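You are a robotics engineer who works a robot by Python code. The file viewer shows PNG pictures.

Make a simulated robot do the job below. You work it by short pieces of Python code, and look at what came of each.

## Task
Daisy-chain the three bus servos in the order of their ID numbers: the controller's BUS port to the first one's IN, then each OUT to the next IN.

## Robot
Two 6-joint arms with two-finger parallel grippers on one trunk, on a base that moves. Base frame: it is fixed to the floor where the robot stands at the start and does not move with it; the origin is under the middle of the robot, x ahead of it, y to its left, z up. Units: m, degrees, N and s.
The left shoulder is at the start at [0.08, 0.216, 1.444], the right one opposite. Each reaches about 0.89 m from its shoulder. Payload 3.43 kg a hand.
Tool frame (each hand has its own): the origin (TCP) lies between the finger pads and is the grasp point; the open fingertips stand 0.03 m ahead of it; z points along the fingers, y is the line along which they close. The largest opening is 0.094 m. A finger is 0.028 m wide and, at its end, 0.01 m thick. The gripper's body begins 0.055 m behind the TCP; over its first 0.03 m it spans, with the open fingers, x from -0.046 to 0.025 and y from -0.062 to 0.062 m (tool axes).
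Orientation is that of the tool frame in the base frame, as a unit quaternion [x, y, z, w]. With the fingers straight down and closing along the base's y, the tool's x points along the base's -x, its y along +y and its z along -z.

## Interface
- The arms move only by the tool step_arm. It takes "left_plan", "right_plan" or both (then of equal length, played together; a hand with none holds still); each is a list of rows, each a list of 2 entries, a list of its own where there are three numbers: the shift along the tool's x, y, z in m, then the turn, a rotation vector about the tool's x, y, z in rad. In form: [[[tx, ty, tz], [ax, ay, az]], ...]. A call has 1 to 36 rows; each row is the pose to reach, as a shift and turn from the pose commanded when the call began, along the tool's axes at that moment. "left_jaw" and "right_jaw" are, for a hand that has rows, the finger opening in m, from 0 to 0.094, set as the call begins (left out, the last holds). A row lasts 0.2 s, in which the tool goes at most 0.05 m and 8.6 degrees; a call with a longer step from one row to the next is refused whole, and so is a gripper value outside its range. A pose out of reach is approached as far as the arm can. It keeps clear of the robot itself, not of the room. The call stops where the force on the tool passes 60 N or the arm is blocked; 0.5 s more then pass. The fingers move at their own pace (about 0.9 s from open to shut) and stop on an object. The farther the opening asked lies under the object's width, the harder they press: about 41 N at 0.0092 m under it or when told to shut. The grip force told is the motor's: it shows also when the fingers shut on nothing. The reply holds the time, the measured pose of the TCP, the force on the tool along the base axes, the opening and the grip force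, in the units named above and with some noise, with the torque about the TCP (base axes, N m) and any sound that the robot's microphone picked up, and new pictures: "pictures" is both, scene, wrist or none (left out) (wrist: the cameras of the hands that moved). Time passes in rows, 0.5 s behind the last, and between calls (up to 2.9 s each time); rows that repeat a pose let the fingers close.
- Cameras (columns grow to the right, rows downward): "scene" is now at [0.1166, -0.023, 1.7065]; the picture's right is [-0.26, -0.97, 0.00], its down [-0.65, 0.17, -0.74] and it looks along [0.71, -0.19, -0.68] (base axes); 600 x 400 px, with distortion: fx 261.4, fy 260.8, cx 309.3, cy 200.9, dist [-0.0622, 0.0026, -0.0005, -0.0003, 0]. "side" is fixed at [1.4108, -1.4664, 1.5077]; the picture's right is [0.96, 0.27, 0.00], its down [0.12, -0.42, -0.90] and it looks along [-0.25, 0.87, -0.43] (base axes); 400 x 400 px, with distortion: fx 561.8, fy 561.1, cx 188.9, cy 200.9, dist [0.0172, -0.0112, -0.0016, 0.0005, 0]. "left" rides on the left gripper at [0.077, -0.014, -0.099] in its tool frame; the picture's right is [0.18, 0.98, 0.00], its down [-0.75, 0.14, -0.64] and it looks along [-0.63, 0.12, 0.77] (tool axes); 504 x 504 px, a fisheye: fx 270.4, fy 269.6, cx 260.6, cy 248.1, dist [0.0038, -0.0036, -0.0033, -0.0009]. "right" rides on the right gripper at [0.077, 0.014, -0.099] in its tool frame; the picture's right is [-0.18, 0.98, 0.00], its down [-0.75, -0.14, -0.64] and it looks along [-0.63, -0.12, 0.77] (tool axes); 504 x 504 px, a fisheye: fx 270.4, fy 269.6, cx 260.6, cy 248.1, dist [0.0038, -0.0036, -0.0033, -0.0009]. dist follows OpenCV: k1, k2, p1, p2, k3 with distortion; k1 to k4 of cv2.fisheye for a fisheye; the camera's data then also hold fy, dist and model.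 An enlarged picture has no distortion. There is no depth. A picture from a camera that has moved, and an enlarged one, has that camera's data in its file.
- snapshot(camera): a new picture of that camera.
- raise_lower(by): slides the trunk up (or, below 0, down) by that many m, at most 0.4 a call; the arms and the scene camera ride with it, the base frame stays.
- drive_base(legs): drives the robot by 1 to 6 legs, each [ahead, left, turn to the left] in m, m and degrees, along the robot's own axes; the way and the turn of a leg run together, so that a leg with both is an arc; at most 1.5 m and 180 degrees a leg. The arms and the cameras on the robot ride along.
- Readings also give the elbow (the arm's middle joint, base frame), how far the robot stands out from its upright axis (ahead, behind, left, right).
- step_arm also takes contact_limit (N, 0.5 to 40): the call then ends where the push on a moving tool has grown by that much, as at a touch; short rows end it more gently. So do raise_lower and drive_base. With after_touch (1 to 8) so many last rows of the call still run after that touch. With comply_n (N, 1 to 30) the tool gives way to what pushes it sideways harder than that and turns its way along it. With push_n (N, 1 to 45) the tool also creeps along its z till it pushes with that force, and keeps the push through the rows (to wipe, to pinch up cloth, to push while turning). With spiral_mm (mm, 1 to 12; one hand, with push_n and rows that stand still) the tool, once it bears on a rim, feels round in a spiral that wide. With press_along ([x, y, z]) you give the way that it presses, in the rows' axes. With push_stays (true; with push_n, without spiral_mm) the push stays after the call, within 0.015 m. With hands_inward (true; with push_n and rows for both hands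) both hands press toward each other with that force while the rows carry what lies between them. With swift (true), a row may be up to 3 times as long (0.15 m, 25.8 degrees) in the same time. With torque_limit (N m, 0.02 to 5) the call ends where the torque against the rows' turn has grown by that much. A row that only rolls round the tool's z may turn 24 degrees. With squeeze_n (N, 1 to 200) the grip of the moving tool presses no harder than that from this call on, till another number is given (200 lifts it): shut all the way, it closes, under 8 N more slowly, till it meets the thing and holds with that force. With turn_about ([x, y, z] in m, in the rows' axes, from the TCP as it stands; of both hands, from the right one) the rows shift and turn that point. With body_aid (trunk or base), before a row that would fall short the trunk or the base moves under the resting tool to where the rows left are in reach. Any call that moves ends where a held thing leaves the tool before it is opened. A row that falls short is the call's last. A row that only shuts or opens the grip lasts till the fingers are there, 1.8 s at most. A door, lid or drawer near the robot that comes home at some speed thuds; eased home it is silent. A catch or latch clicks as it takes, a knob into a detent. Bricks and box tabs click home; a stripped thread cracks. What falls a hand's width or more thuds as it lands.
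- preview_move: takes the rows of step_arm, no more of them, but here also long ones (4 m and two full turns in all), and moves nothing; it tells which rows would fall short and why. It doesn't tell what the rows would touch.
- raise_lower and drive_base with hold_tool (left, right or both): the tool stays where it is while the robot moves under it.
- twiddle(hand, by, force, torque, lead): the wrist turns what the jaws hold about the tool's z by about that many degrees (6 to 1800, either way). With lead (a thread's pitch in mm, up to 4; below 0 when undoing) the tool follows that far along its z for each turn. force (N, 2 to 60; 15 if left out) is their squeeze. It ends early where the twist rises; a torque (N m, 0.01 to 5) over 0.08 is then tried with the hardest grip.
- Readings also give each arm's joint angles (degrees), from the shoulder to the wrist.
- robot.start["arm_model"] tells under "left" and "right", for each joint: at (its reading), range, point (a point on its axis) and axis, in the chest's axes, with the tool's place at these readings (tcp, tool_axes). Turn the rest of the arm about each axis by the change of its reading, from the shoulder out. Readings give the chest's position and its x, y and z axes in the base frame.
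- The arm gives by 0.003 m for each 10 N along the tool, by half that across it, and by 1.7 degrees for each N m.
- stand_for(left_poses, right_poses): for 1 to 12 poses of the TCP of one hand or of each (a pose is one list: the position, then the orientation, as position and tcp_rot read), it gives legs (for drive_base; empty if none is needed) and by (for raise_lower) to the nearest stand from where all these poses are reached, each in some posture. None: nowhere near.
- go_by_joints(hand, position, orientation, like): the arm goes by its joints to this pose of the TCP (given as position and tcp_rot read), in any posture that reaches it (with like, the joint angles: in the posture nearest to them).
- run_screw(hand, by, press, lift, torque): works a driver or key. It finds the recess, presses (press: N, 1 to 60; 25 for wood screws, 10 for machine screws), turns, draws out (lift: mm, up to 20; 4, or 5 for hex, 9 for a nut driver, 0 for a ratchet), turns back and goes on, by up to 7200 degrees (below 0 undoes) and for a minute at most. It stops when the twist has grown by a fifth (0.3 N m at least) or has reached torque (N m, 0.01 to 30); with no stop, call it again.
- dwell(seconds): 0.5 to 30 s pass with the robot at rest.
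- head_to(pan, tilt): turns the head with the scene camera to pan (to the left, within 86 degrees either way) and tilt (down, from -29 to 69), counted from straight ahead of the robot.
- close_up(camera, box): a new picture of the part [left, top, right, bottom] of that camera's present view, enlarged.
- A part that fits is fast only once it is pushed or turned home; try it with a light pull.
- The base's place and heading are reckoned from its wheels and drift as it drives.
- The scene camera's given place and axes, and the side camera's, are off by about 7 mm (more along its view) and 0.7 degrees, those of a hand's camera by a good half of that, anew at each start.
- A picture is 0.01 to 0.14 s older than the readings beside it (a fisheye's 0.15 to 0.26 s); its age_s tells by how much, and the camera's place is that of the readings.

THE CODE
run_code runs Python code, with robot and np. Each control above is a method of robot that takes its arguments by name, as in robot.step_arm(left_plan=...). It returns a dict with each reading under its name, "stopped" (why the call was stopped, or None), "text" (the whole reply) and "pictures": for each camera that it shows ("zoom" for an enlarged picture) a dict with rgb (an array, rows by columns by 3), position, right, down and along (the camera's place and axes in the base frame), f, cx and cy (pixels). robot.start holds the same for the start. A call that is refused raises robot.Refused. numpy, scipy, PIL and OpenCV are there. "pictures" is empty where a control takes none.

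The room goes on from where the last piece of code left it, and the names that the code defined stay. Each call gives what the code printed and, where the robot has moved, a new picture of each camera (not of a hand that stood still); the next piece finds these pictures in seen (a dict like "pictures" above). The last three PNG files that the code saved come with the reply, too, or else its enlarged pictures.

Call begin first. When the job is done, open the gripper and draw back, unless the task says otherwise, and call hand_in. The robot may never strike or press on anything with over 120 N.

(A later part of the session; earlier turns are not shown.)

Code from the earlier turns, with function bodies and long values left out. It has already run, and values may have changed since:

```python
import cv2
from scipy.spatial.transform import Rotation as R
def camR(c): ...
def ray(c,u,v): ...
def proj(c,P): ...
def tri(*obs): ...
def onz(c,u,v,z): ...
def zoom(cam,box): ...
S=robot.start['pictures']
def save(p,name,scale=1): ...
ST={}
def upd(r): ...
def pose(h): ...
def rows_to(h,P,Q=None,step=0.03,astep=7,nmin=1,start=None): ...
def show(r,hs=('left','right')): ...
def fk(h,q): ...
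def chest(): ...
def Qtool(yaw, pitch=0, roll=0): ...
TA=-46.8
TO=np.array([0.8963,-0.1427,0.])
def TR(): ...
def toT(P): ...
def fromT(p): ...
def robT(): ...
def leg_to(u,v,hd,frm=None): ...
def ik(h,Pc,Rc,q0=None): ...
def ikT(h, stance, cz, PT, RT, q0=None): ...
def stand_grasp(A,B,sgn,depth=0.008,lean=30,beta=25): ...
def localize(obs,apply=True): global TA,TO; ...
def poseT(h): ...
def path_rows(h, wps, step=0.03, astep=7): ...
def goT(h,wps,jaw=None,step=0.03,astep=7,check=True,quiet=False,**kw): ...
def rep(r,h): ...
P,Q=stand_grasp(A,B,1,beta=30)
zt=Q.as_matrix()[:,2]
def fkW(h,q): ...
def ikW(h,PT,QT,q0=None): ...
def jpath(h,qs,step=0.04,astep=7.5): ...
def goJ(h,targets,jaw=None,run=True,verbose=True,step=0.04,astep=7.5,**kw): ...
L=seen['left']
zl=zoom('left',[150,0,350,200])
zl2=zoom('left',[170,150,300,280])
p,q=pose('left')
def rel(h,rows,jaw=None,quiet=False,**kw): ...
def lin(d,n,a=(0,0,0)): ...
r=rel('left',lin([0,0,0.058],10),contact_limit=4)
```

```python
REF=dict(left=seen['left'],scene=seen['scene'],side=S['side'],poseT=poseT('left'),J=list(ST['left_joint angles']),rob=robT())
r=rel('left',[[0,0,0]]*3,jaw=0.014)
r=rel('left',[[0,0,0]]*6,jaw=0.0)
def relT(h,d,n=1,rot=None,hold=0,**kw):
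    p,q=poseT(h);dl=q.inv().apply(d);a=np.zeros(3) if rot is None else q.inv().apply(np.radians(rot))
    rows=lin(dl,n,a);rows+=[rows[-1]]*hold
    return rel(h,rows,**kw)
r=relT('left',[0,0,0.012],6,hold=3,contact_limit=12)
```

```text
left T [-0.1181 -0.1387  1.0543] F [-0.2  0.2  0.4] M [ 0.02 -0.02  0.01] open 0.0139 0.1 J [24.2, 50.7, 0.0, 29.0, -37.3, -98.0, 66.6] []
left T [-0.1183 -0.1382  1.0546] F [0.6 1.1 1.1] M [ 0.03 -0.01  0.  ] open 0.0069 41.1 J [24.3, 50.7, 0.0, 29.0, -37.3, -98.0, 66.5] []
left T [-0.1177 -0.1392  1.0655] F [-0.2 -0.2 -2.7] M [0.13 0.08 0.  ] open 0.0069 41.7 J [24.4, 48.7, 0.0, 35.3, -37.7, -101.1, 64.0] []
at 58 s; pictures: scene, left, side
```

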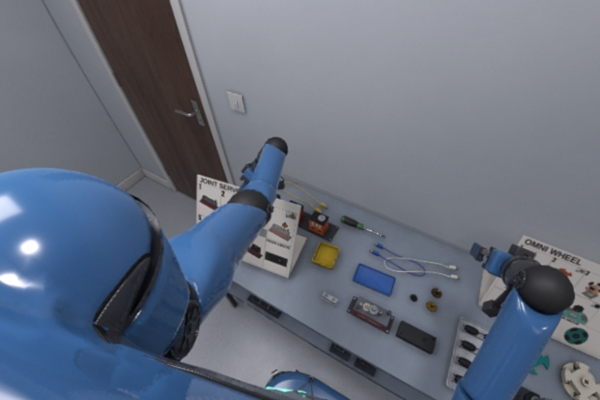

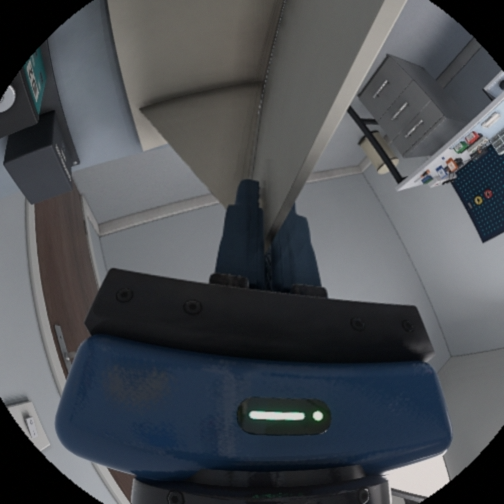

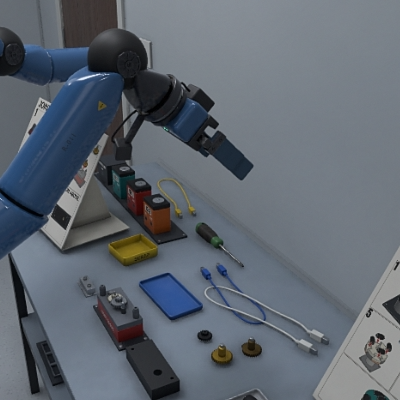

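```python
r=relT('left',[0,0,0.04],5,hold=2)
r=upd(robot.drive_base(legs=[[-0.36,0,0]]));print(r['stopped'],robT());rep(r,'left')
r=upd(robot.head_to(pan=25,tilt=40));print(r['stopped'])
```

```text
left T [-0.1184 -0.1389  1.1071] F [ 0.1 -0.2 -2.9] M [ 0.15  0.03 -0.01] open 0.0069 40.9 J [24.3, 47.0, 0.0, 45.9, -39.2, -108.2, 58.3] []
None [ 0.4344 -1.0304 89.7795]
left T [-0.1223 -0.4995  1.1103] F [-0.4 -0.5 -3.3] M [ 0.14  0.04 -0.03] open 0.0069 40.8 J [24.3, 46.9, 0.0, 46.1, -39.2, -108.2, 58.2] []
None
at 62 s; pictures: scene, right, left, side
```

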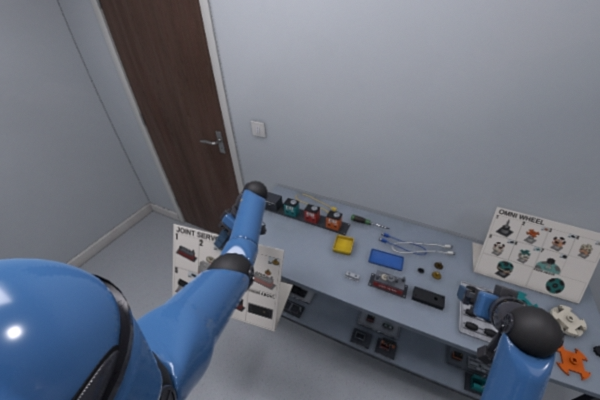

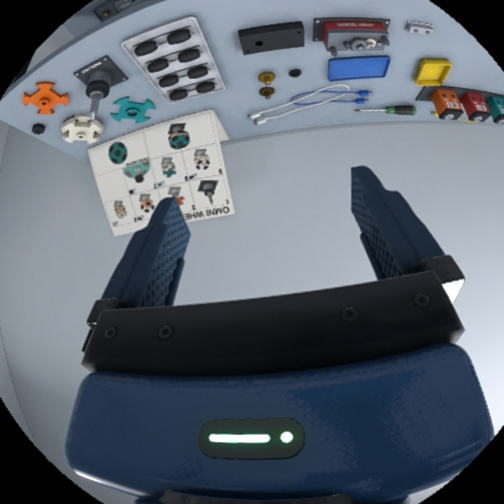

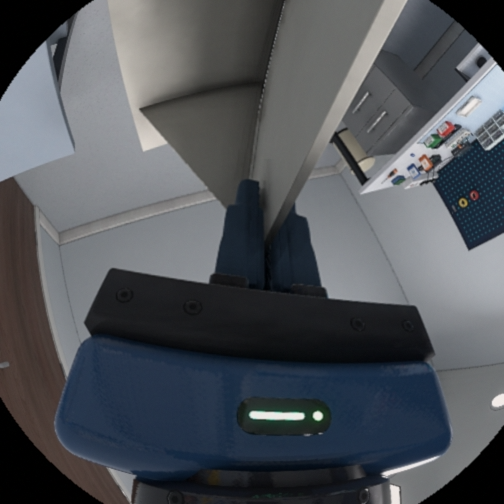

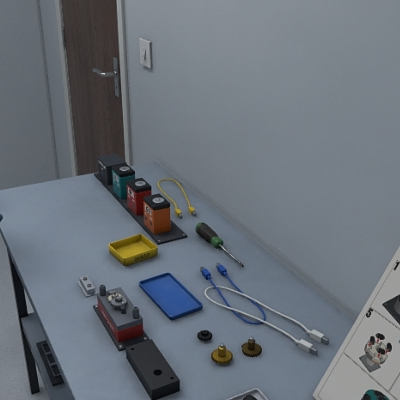

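```python
r=upd(robot.head_to(pan=10,tilt=42));print(r['stopped'])
r=upd(robot.drive_base(legs=[[0,0,75]]));print(r['stopped'],robT());rep(r,'left');save(r['pictures']['scene'],'a.png',1.5)
r=upd(robot.drive_base(legs=[[0,0,45]]));print(r['stopped'],robT());rep(r,'left')
```

```text
None
None [  0.4284  -1.0336 168.3795]
left T [-0.2038 -1.4672  1.1082] F [ 0.4  0.2 -2.5] M [-0.03  0.13  0.01] open 0.0069 41.2 J [24.3, 46.9, 0.0, 46.0, -39.2, -108.2, 58.2] []
None [  0.4302  -1.033  214.7795]
left T [ 0.3097 -1.7933  1.1078] F [ 0.7 -0.  -3.3] M [-0.13  0.06  0.  ] open 0.0069 40.9 J [24.3, 46.9, 0.0, 46.0, -39.2, -108.2, 58.2] []
at 70 s; pictures: scene, right, left, side, a.png
```

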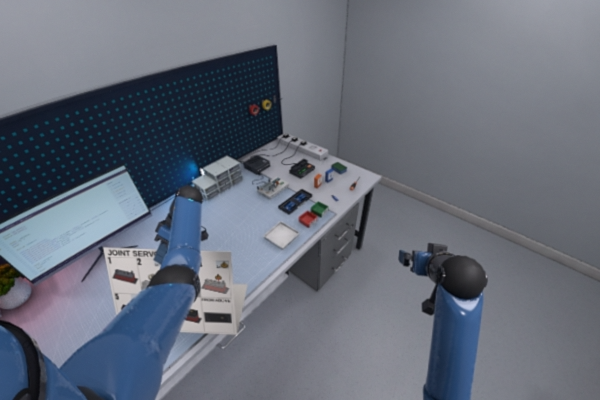

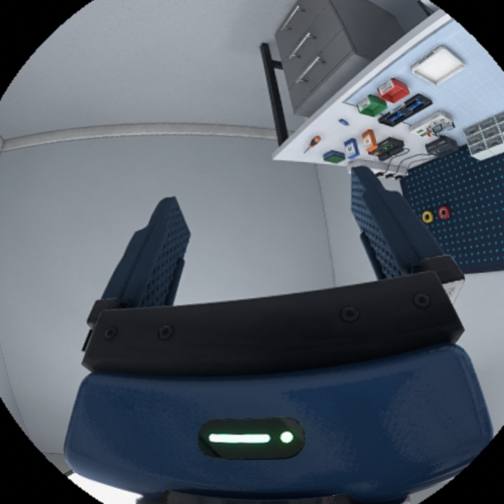

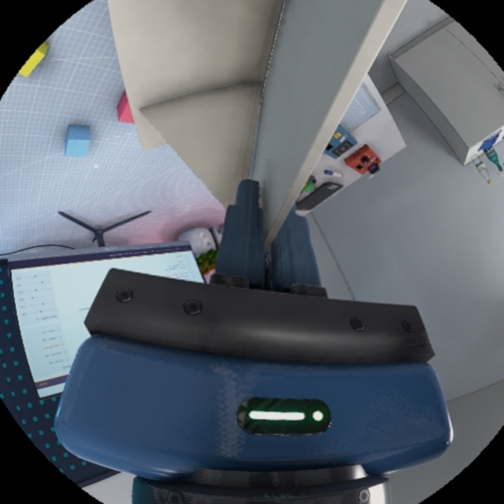

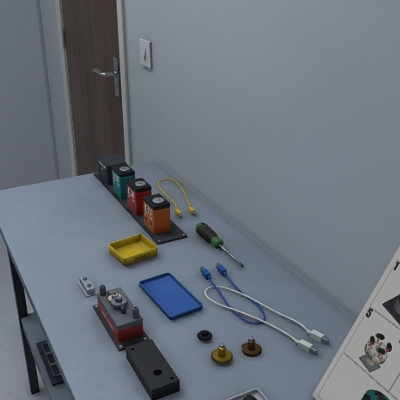

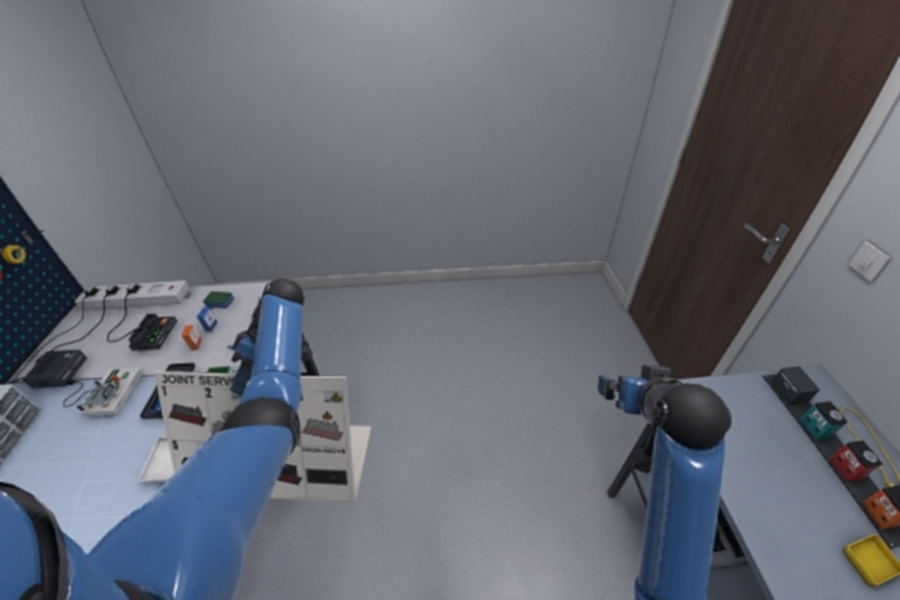

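```python
r=upd(robot.drive_base(legs=[leg_to(0.25,-1.05,robT()[2])]));print(r['stopped'],robT())
r=upd(robot.drive_base(legs=[[0,0,260-robT()[2]]]));print(r['stopped'],robT())
r=upd(robot.drive_base(legs=[leg_to(0.08,-1.2,262)]));print(r['stopped'],robT());rep(r,'left')
r=upd(robot.head_to(pan=20,tilt=48));print(r['stopped'])
```

```text
None [  0.2513  -1.0483 214.6795]
None [  0.2468  -1.0516 -98.2205]
Traceback (most recent call last):
  File "code22", line 3, in <module>
    r=upd(robot.drive_base(legs=[leg_to(0.08,-1.2,262)]));print(r['stopped'],robT());rep(r,'left')
          ~~~~~~~~~~~~~~~~^^^^^^^^^^^^^^^^^^^^^^^^^^^^^^
Refused: 360.22051192317554 is not a number from -180 to 180
at 75 s; pictures: scene, right, left, side
```

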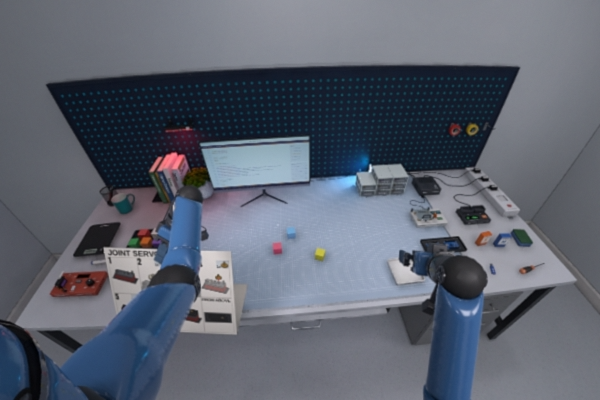

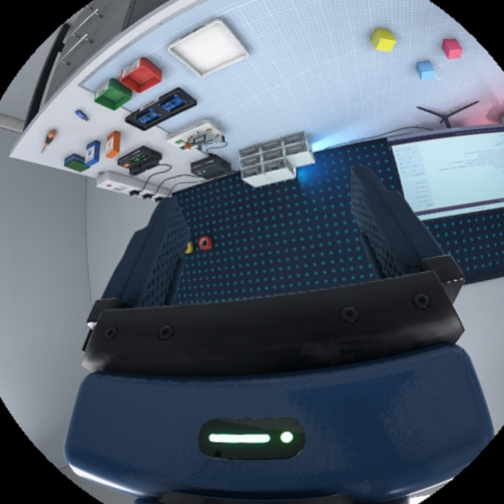

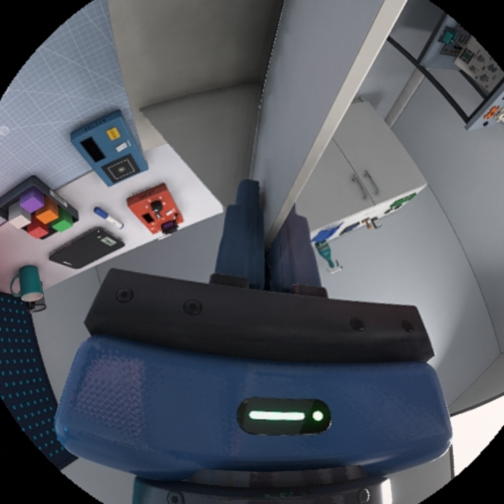

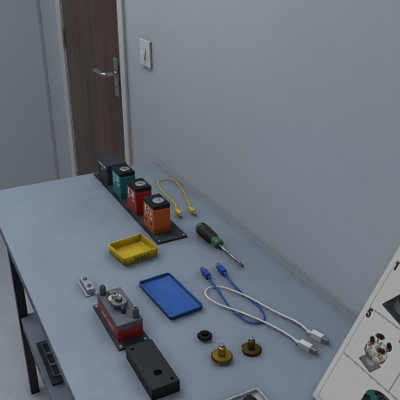

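```python
def leg_to(u,v,hd,frm=None):
    p=robT() if frm is None else frm
    d=R.from_euler('z',-p[2],degrees=True).apply([u-p[0],v-p[1],0]);return [float(d[0]),float(d[1]),float((hd-p[2]+180)%360-180)]
sc,L,Rr=seen['scene'],seen['left'],seen['right']
for n,o in dict(cornerL=[(sc,11,329),(L,223,210)],cornerR=[(sc,584,282),(Rr,10,156)],pink=[(sc,278,248),(Rr,452,48)],yel=[(sc,320,254),(Rr,384,40)],red=[(sc,79,283),(L,155,209)]).items():
    Pp,e=tri(*o);print(n,toT(Pp),e)
for u,v in[(74,135),(118,110),(148,168),(110,186)]: print('dev',toT(onz(L,u,v,0.75)))
print('tray',toT(onz(sc,388,262,.74)),toT(onz(sc,397,284,.74)),'edge',toT(onz(sc,250,312,.735)),toT(onz(sc,420,297,.735)))
p,q=poseT('left');p0,q0=REF['poseT']
foot0=np.array([[-0.324,-0.127,.79],[0.092,-0.066,.79],[0.112,-0.256,.79],[-0.297,-0.318,.79]])
FOOT=q0.inv().apply(foot0-p0)
print(p+q.apply(FOOT))
```

```text
cornerL [ 1.5136 -1.4938  0.7128] [0.0014, 0.0014]
cornerR [-1.109  -1.835   0.6621] [0.0022, 0.0022]
pink [ 0.421  -1.9364  0.7722] [0.0009, 0.0009]
yel [ 0.2217 -1.9029  0.7776] [0.0001, 0.0001]
red [ 1.3345 -1.7275  0.7197] [0.0001, 0.0001]
dev [ 0.9273 -1.8165  0.75  ]
dev [ 0.9095 -1.7271  0.75  ]
dev [ 1.0949 -1.7061  0.75  ]
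dev [ 1.1097 -1.803   0.75  ]
tray [-0.0989 -1.8932  0.74  ] [-0.1176 -1.7778  0.74  ] edge [ 0.5026 -1.635   0.735 ] [-0.2056 -1.7199  0.735 ]
[[ 0.9249 -1.6975  0.842 ]
 [ 0.5044 -1.7012  0.841 ]
 [ 0.5106 -1.5102  0.8408]
 [ 0.9242 -1.5046  0.8417]]
at 75 s; pictures: none, as the robot has not moved
```

```python
r=upd(robot.drive_base(legs=[leg_to(0.113,-1.25,-92.2)]));print(r['stopped'],robT());rep(r,'left')
p,q=poseT('left');print(p+q.apply(FOOT))
r=upd(robot.head_to(pan=20,tilt=48));print(r['stopped'])
```

```text
None [  0.1246  -1.2562 -91.6205]
left T [ 0.6648 -1.8067  1.1072] F [-0.1  0.  -3.7] M [-0.14 -0.03  0.  ] open 0.0069 41.0 J [24.3, 46.9, 0.0, 46.0, -39.2, -108.2, 58.2] []
[[ 0.87   -1.8241  0.8408]
 [ 0.4526 -1.8748  0.8417]
 [ 0.4373 -1.6844  0.8415]
 [ 0.8477 -1.6325  0.8407]]
None
at 79 s; pictures: scene, right, left, side
```

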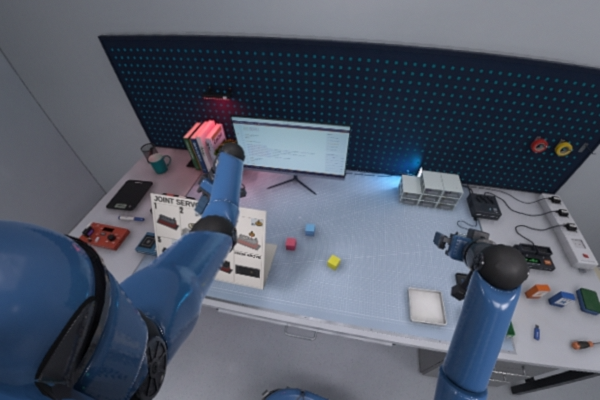

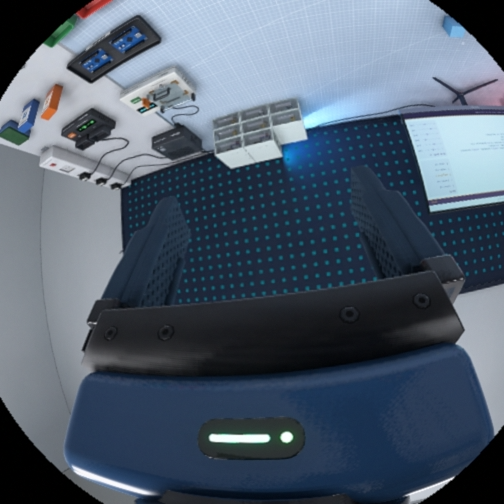

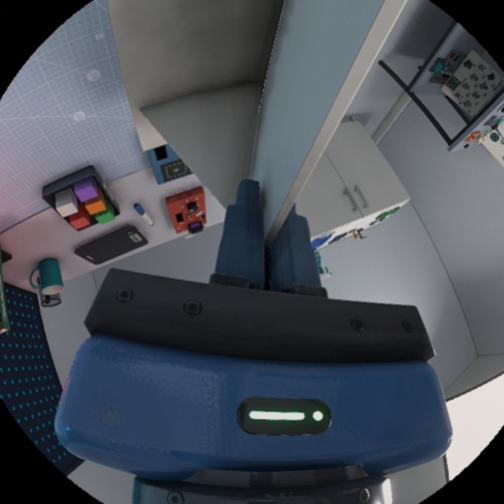

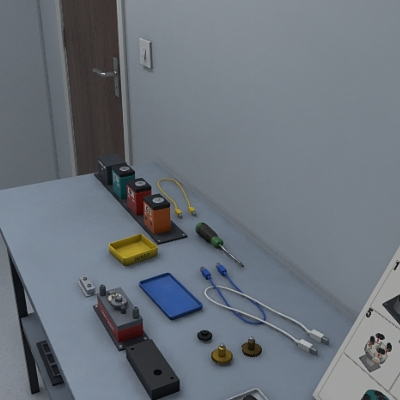

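```python
sc2=seen['scene']
for n,o in dict(pink=[(sc,278,248),(sc2,291,243)],yel=[(sc,320,254),(sc2,334,262)],blue=[(sc,291,233),(sc2,310,229)]).items():
    Pp,e=tri(*o);print(n,toT(Pp),e)
zz=zoom('scene',[110,190,350,350]);im=cv2.resize(zz['rgb'],None,fx=2,fy=2,interpolation=cv2.INTER_CUBIC)
p,q=poseT('left');F=p+q.apply(FOOT)
for z,col in[(0.74,(255,0,0)),(0.84,(0,255,0))]:
    G=F.copy();G[:,2]=z;uv=proj(zz,fromT(G))*2
    cv2.polylines(im,[uv.astype(np.int32)],True,col,1)
save(im,'a.png')
```

```text
pink [ 0.4269 -1.9508  0.7555] [0.0033, 0.0033]
yel [ 0.2214 -1.9238  0.7499] [0.0004, 0.0004]
blue [ 0.3738 -2.063   0.7388] [0.003, 0.003]
at 79 s; pictures: a.png
```

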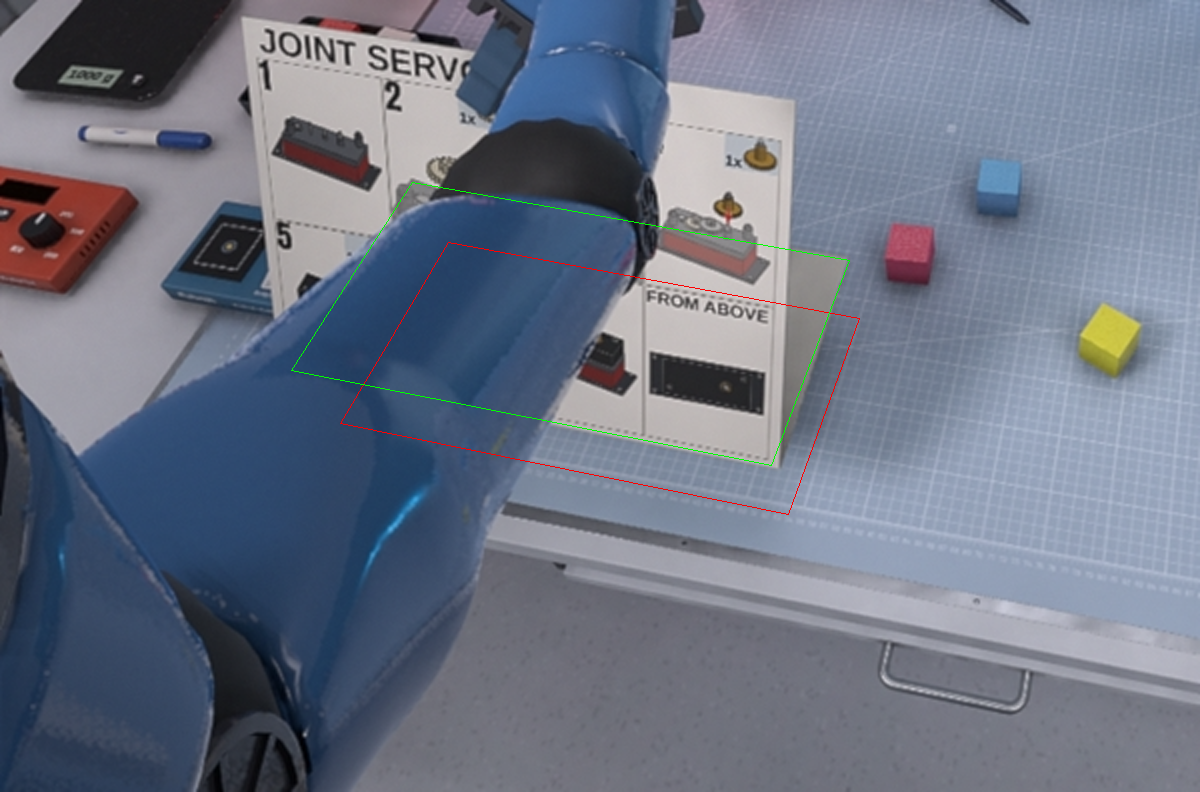

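```python
r=relT('left',[-0.02,0,-0.04],8,contact_limit=4)
r=upd(robot.raise_lower(by=-0.10,contact_limit=3));rep(r,'left');print(r['trunk travel left (down, up)'])
r=upd(robot.dwell(seconds=0.6));rep(r,'left')
```

```text
left T [ 0.6441 -1.8077  1.0667] F [ 0.1  0.3 -2.1] M [-0.14  0.   -0.02] open 0.0069 40.9 J [22.6, 46.6, 0.0, 39.4, -37.6, -103.8, 64.1] []
STOPPED the force on the tool changed by as much as was asked; the commanded pose is now the measured one
left T [ 0.6448 -1.8088  1.006 ] F [-0.8  0.5 -2.7] M [-0.08 -0.11  0.  ] open 0.0069 40.6 J [22.6, 46.8, 0.0, 39.5, -37.6, -104.3, 63.8] []
[-0.772, 0.068]
left T [ 0.6447 -1.8088  1.0063] F [ 0.4 -0.1 -1.8] M [-0.08  0.09  0.02] open 0.0069 40.7 J [22.6, 46.8, 0.0, 39.6, -37.6, -104.2, 63.8] []
at 86 s; pictures: scene, right, left, side
```

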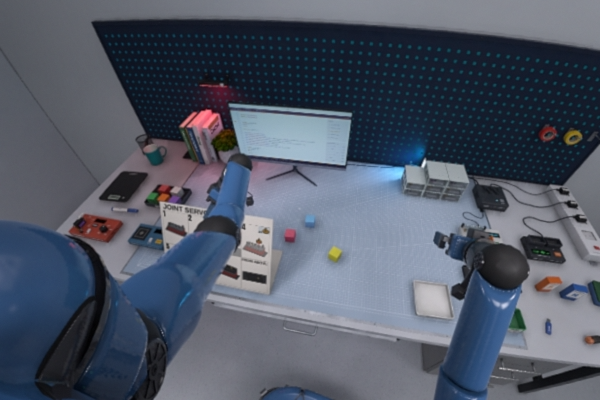

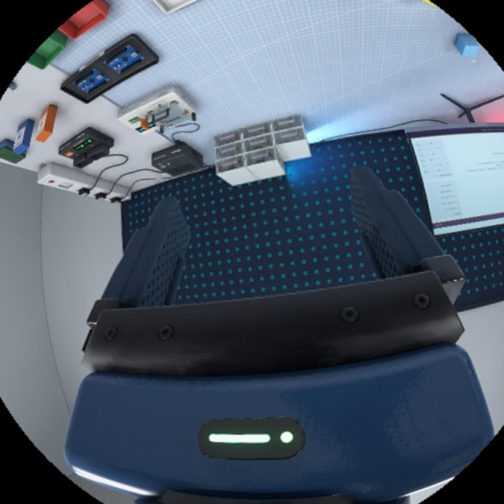

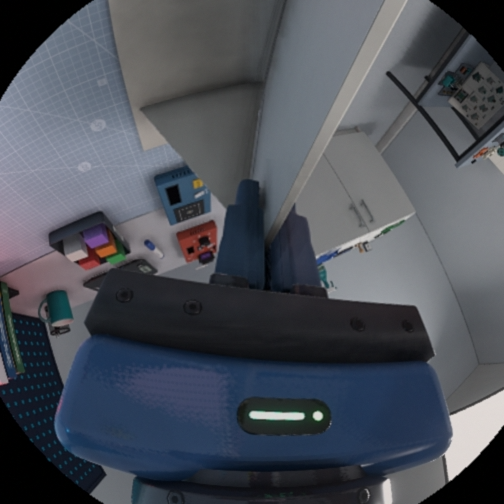

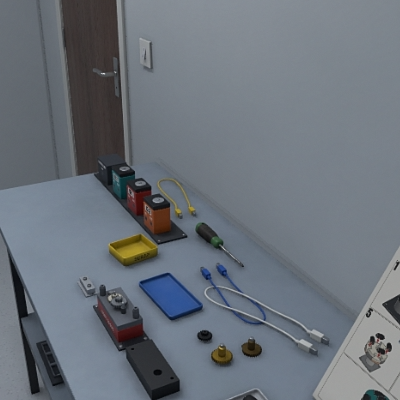

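```python
r=relT('left',[0,0,-0.001],1,hold=4)
PARK=dict(poseT=poseT('left'),J=list(ST['left_joint angles']),rob=robT(),trunk=ST['trunk travel left (down, up)'],scene=robot.snapshot(camera='scene')['pictures']['scene'])
if r['left_ft_force'][2]>-1.5:
    r=rel('left',[[0,0,0]]*5,jaw=0.04)
    PARK['left']=robot.snapshot(camera='left')['pictures']['left']
    r=rel('left',lin([0,0,-0.075],10),contact_limit=4)
```

```text
left T [ 0.6445 -1.8091  1.005 ] F [ 0.2 -0.5 -0.7] M [-0.06  0.04  0.02] open 0.0069 41.0 J [22.6, 46.8, 0.0, 39.4, -37.6, -104.2, 63.9] []
left T [ 0.6445 -1.8073  1.0048] F [ 0.7 -0.1  0.5] M [-0.   -0.03 -0.03] open 0.04 0.0 J [22.6, 46.8, 0.0, 39.3, -37.5, -104.1, 64.0] []
left T [ 0.6093 -1.8459  1.0619] F [ 0.4 -0.3  0.6] M [-0.01  0.01  0.01] open 0.04 0.0 J [18.5, 52.8, 0.0, 38.2, -37.3, -110.5, 64.2] []
at 92 s; pictures: scene, left, side
```

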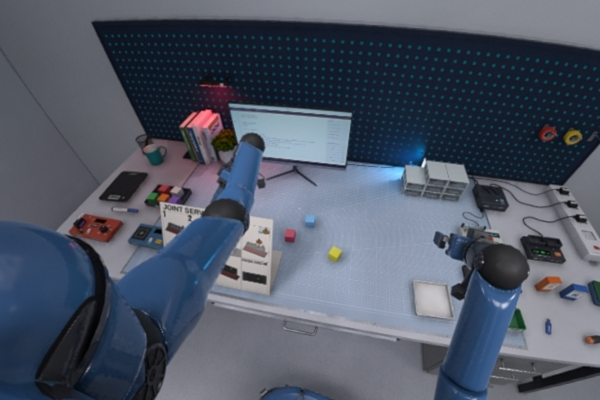

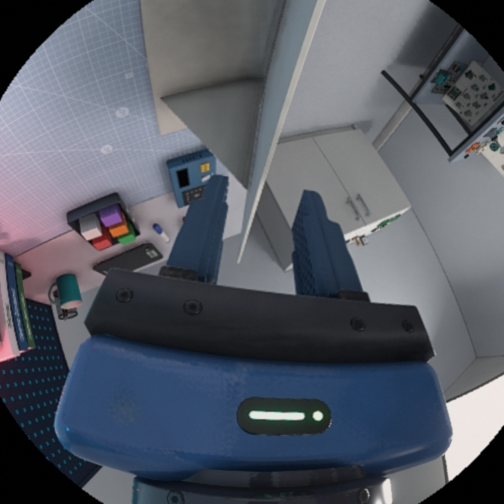

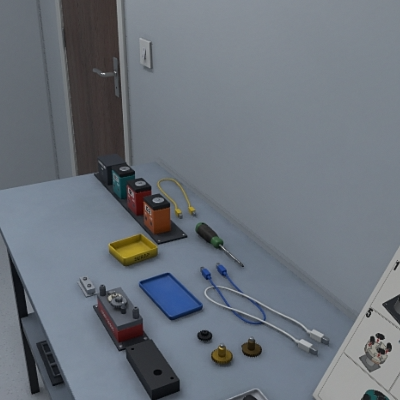

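```python
PARK['preJ']=list(ST['left_joint angles']);PARK['preleft']=seen['left'];PARK['preposeT']=poseT('left')
r=upd(robot.raise_lower(by=0.063));print(r['stopped'])
CARRY=dict(left=[-3.1,8.4,0.0,130.9,-2.3,-94.3,2.0],right=[-2.5,8.6,0.0,130.6,-1.8,-94.1,1.6])
r=goJ('left',[CARRY['left']])
r=upd(robot.head_to(pan=0,tilt=48));print(r['stopped'])
r=upd(robot.drive_base(legs=[[-0.24,0,0]]));print(r['stopped'],robT());PARK['scene_far']=r['pictures']['scene'];PARK['rob_far']=robT()
r=upd(robot.drive_base(legs=[[0,0,-172]]));print(r['stopped'],robT())
```

```text
None
q [array([ -3.,   8.,   0., 131.,  -2., -94.,   2.])] 16
 tip [ 0.608 -1.844  1.095] cam [ 0.482 -1.893  1.16 ] wrist [ 0.503 -1.941  1.281] elbow [ 0.418 -1.633  1.296]
 tip [ 0.574 -1.867  1.085] cam [ 0.447 -1.886  1.164] wrist [ 0.47  -1.927  1.287] elbow [ 0.399 -1.616  1.268]
 tip [ 0.536 -1.884  1.082] cam [ 0.414 -1.871  1.169] wrist [ 0.437 -1.905  1.294] elbow [ 0.382 -1.595  1.242]
 tip [ 0.495 -1.895  1.087] cam [ 0.383 -1.848  1.177] wrist [ 0.406 -1.876  1.304] elbow [ 0.367 -1.571  1.218]
 tip [ 0.453 -1.897  1.099] cam [ 0.357 -1.82   1.186] wrist [ 0.378 -1.84   1.315] elbow [ 0.354 -1.544  1.198]
 tip [ 0.41  -1.891  1.119] cam [ 0.334 -1.786  1.198] wrist [ 0.353 -1.797  1.328] elbow [ 0.343 -1.514  1.18 ]
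 tip [ 0.367 -1.875  1.146] cam [ 0.316 -1.749  1.211] wrist [ 0.332 -1.749  1.342] elbow [ 0.336 -1.483  1.165]
 tip [ 0.325 -1.849  1.18 ] cam [ 0.302 -1.708  1.226] wrist [ 0.316 -1.695  1.357] elbow [ 0.331 -1.449  1.153]
 tip [ 0.306 -1.833  1.199] cam [ 0.296 -1.687  1.235] wrist [ 0.31  -1.667  1.365] elbow [ 0.33  -1.432  1.148]
left T [ 0.3043 -1.8108  1.2199] F [-0.1 -0.2 -0.6] M [ 0.01 -0.04 -0.02] open 0.04 0.1 J [-3.4, 8.1, 0.0, 131.5, -2.4, -94.4, 2.0] []
None
None [  0.1308  -1.0158 -91.6205]
None [ 0.1309 -1.0176 86.9795]
at 109 s; pictures: scene, right, left, side
```

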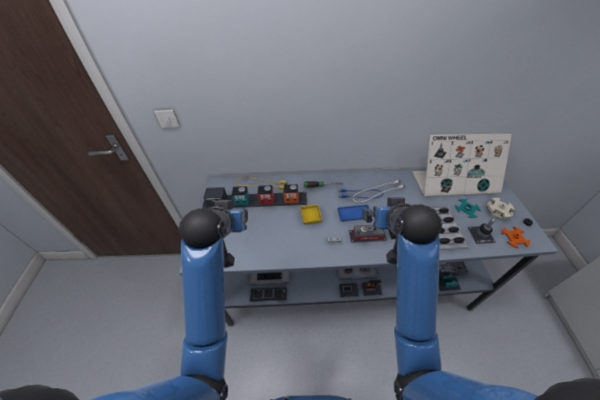

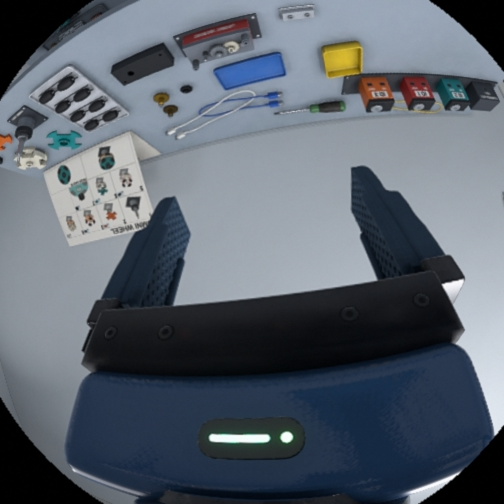

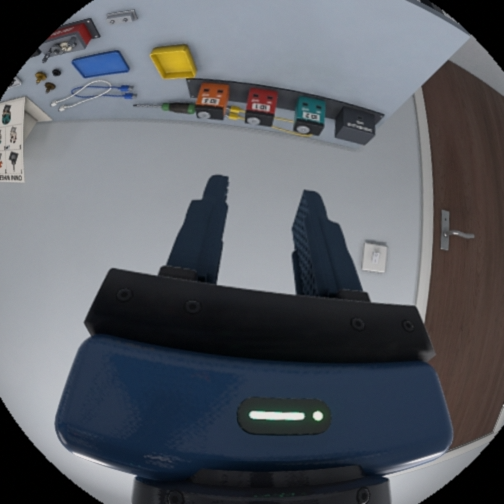

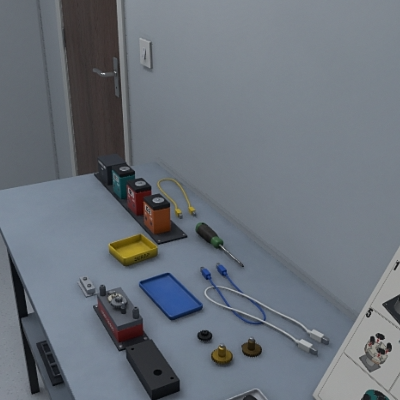

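```python
zs=zoom('scene',[195,150,355,240]);save(zs,'a.png',2)
zl=zoom('left',[185,50,385,170]);save(zl['rgb'][::-1,::-1],'b.png',2)
zr=zoom('scene',[470,190,580,280]);save(zr,'c.png',1)
print(zs['rgb'].shape,zr['rgb'].shape)
```

```text
(396, 600, 3) (396, 600, 3)
at 109 s; pictures: a.png, b.png, c.png
```

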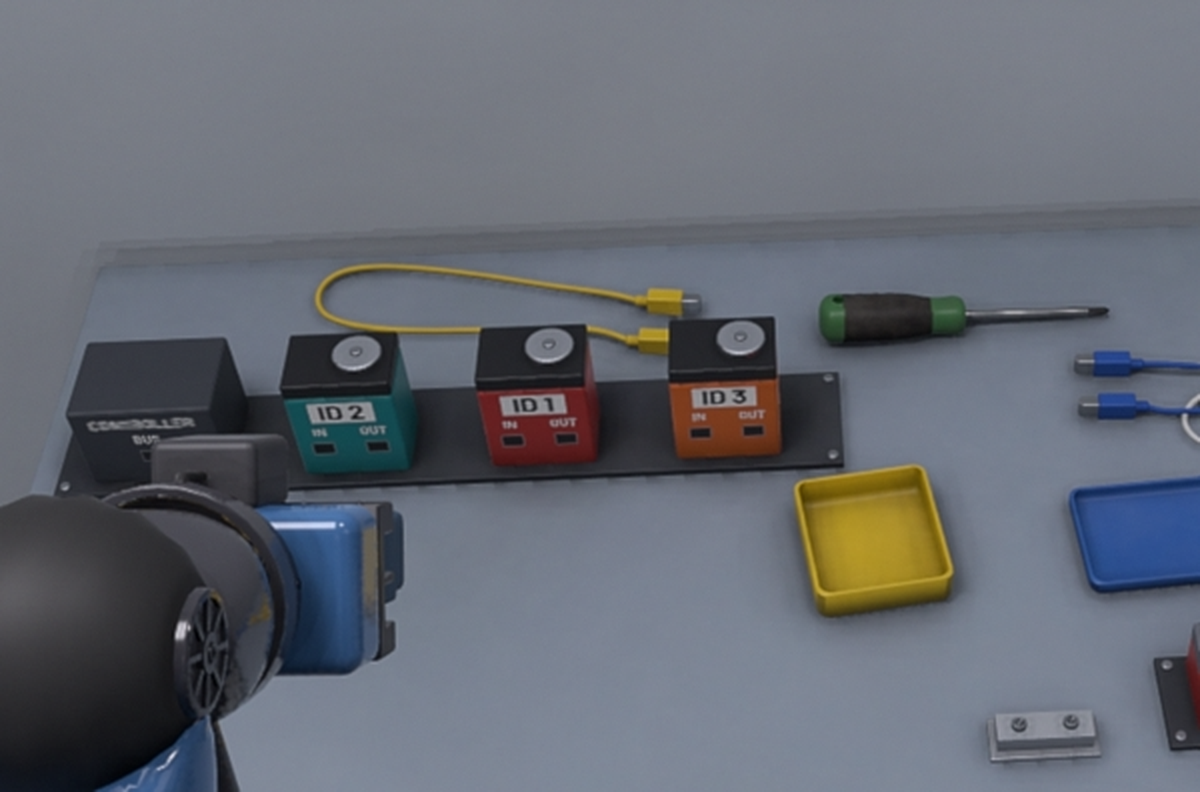

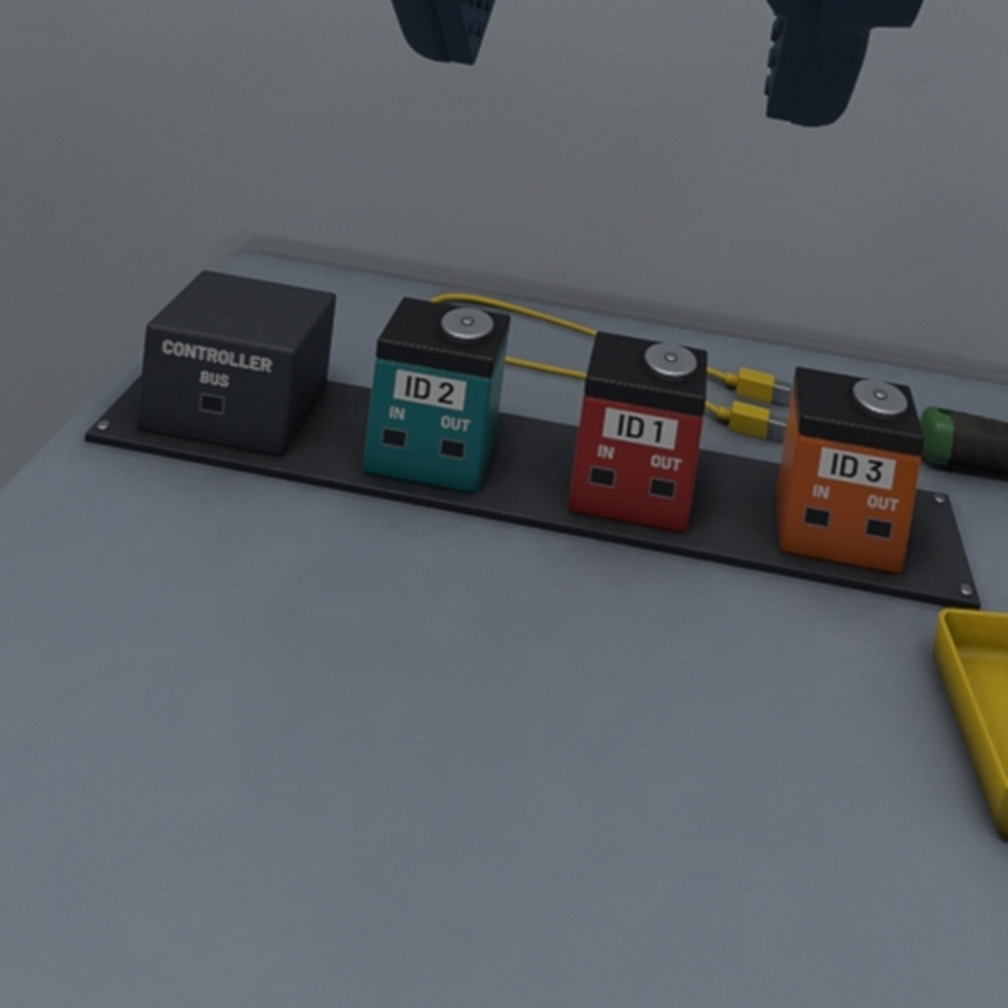

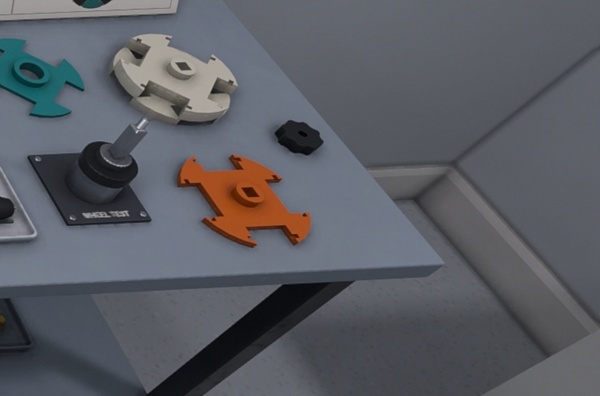

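```python
PARK['frame']=(TA,TO.copy())
localize([('h2',zs,356/2,352/2),('h1',zs,548/2,343/2),('h3',zs,740/2,336/2),('tip',zs,1108/2,311/2),('FR',zr,445,264)])
print(robT())
r=upd(robot.drive_base(legs=[leg_to(0.15,-0.75,90)]));print(r['stopped'],robT())
r=upd(robot.head_to(pan=0,tilt=60));print(r['stopped'])
```

```text
TA -44.01069312539601 TO [ 0.8385 -0.1568] res [[-0.003, 0.005], [-0.003, 0.004], [-0.002, 0.003], [-0.001, 0.002], [0.008, -0.015]]
[ 0.1371 -0.9866 86.5107]
None [ 0.1442 -0.7467 90.8107]
None
at 113 s; pictures: scene, right, left, side
```

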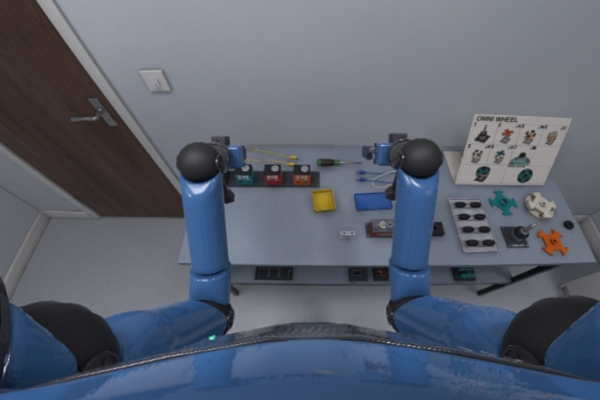

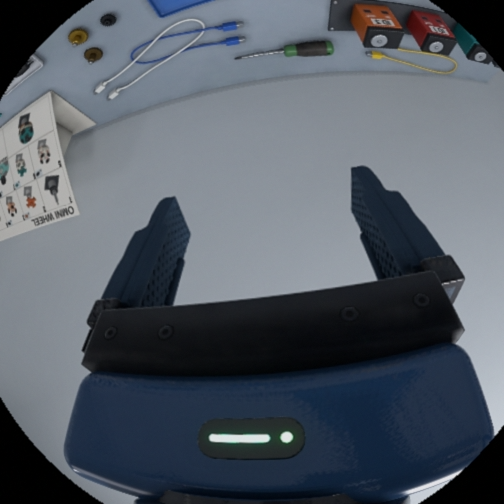

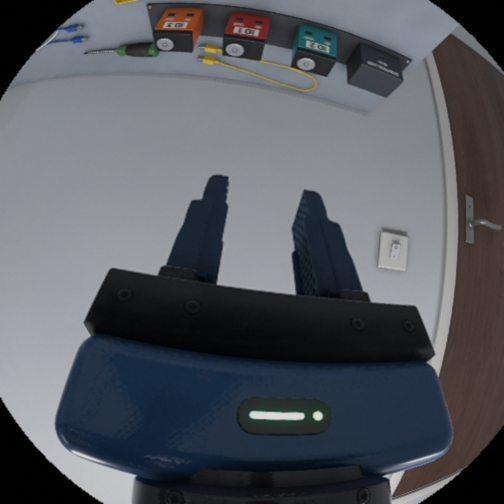

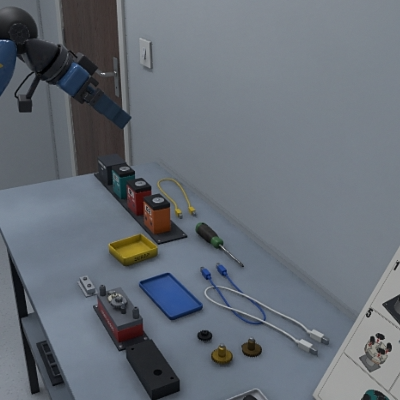

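```python
r=upd(robot.drive_base(legs=[leg_to(0.15,-0.63,90)]));print(r['stopped'],robT())
r=upd(robot.raise_lower(by=-0.14));print(r['stopped'],r['chest position'])
r=goJ('left',(np.array([-0.01,-0.075,0.875]),Qtool(90)),jaw=0.03)
```

```text
None [ 0.1504 -0.63   89.6107]
None [0.5093, -0.7138, 1.3623]
q [array([  -6.,   20.,    0.,   84.,   -0., -105.,    7.])] 7
 tip [-0.038 -0.052  1.024] cam [-0.025 -0.193  1.076] wrist [-0.04  -0.199  1.207] elbow [-0.058 -0.451  1.012]
 tip [-0.032 -0.047  0.989] cam [-0.02  -0.181  1.057] wrist [-0.035 -0.172  1.188] elbow [-0.056 -0.44   1.015]
 tip [-0.027 -0.046  0.956] cam [-0.015 -0.171  1.039] wrist [-0.03  -0.148  1.167] elbow [-0.055 -0.43   1.018]
 tip [-0.022 -0.048  0.925] cam [-0.01  -0.164  1.021] wrist [-0.025 -0.126  1.146] elbow [-0.053 -0.42   1.022]
 tip [-0.018 -0.054  0.896] cam [-0.005 -0.158  1.004] wrist [-0.02  -0.107  1.125] elbow [-0.051 -0.409  1.026]
 tip [-0.014 -0.063  0.869] cam [-0.001 -0.154  0.989] wrist [-0.015 -0.09   1.102] elbow [-0.049 -0.399  1.031]
 tip [-0.01  -0.075  0.845] cam [ 0.004 -0.152  0.974] wrist [-0.01  -0.075  1.08 ] elbow [-0.047 -0.389  1.035]
 tip [-0.01  -0.075  0.845] cam [ 0.004 -0.152  0.974] wrist [-0.01  -0.075  1.08 ] elbow [-0.047 -0.389  1.035]
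left T [-0.0072 -0.0766  0.8738] F [ 1.   0.8 -0.3] M [-0.01  0.    0.03] open 0.03 0.1 J [-6.7, 20.1, 0.0, 84.5, -0.2, -104.5, 6.9] []
at 120 s; pictures: scene, right, left, side
```

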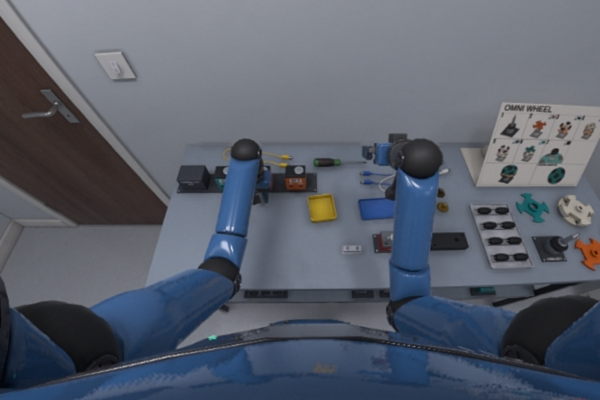

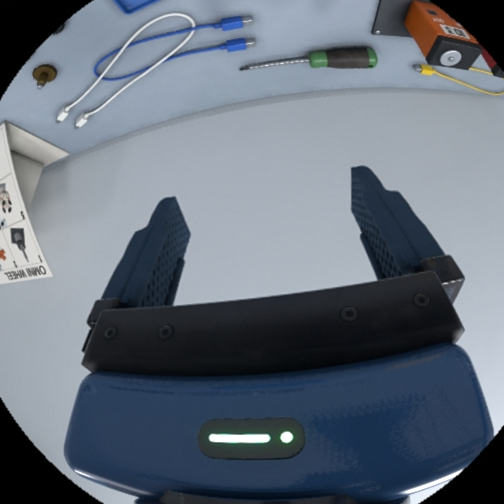

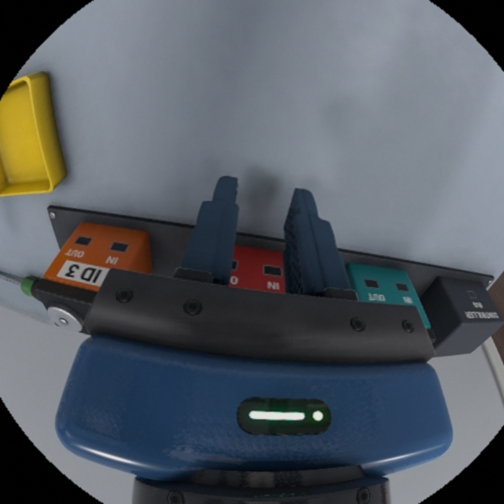

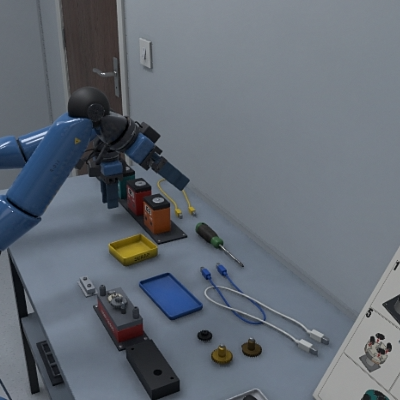

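```python
def zoomP(cam,PT,half=42,ref=None):
    c=ref if ref is not None else robot.snapshot(camera=cam)['pictures'][cam]
    u,v=proj(c,fromT(PT))[0];H,W=c['rgb'].shape[:2]
    l=int(np.clip(round(u-half),0,W-2*half));t=int(np.clip(round(v-half),0,H-2*half))
    return zoom(cam,[l,t,l+2*half,t+2*half])
def flip(p): return (p['rgb'] if isinstance(p,dict) else p)[::-1,::-1]
v0=zoom('left',[225,230,309,314])
r=goT('left',(np.array([-0.01,-0.07,0.90]),Qtool(90,35)),jaw=0.06)
v1=zoomP('left',[-0.008,-0.015,0.825],half=50)
save(np.hstack([flip(v0),flip(v1)]),'a.png',1.7)
```

```text
left T [-0.0135 -0.0693  0.8992] F [ 0.1 -0.1  0.4] M [0.01 0.01 0.03] open 0.0604 0.1 J [-8.1, 2.6, 0.0, 106.1, -5.0, -74.3, 8.3] []
at 121 s; pictures: scene, left, side, a.png
```

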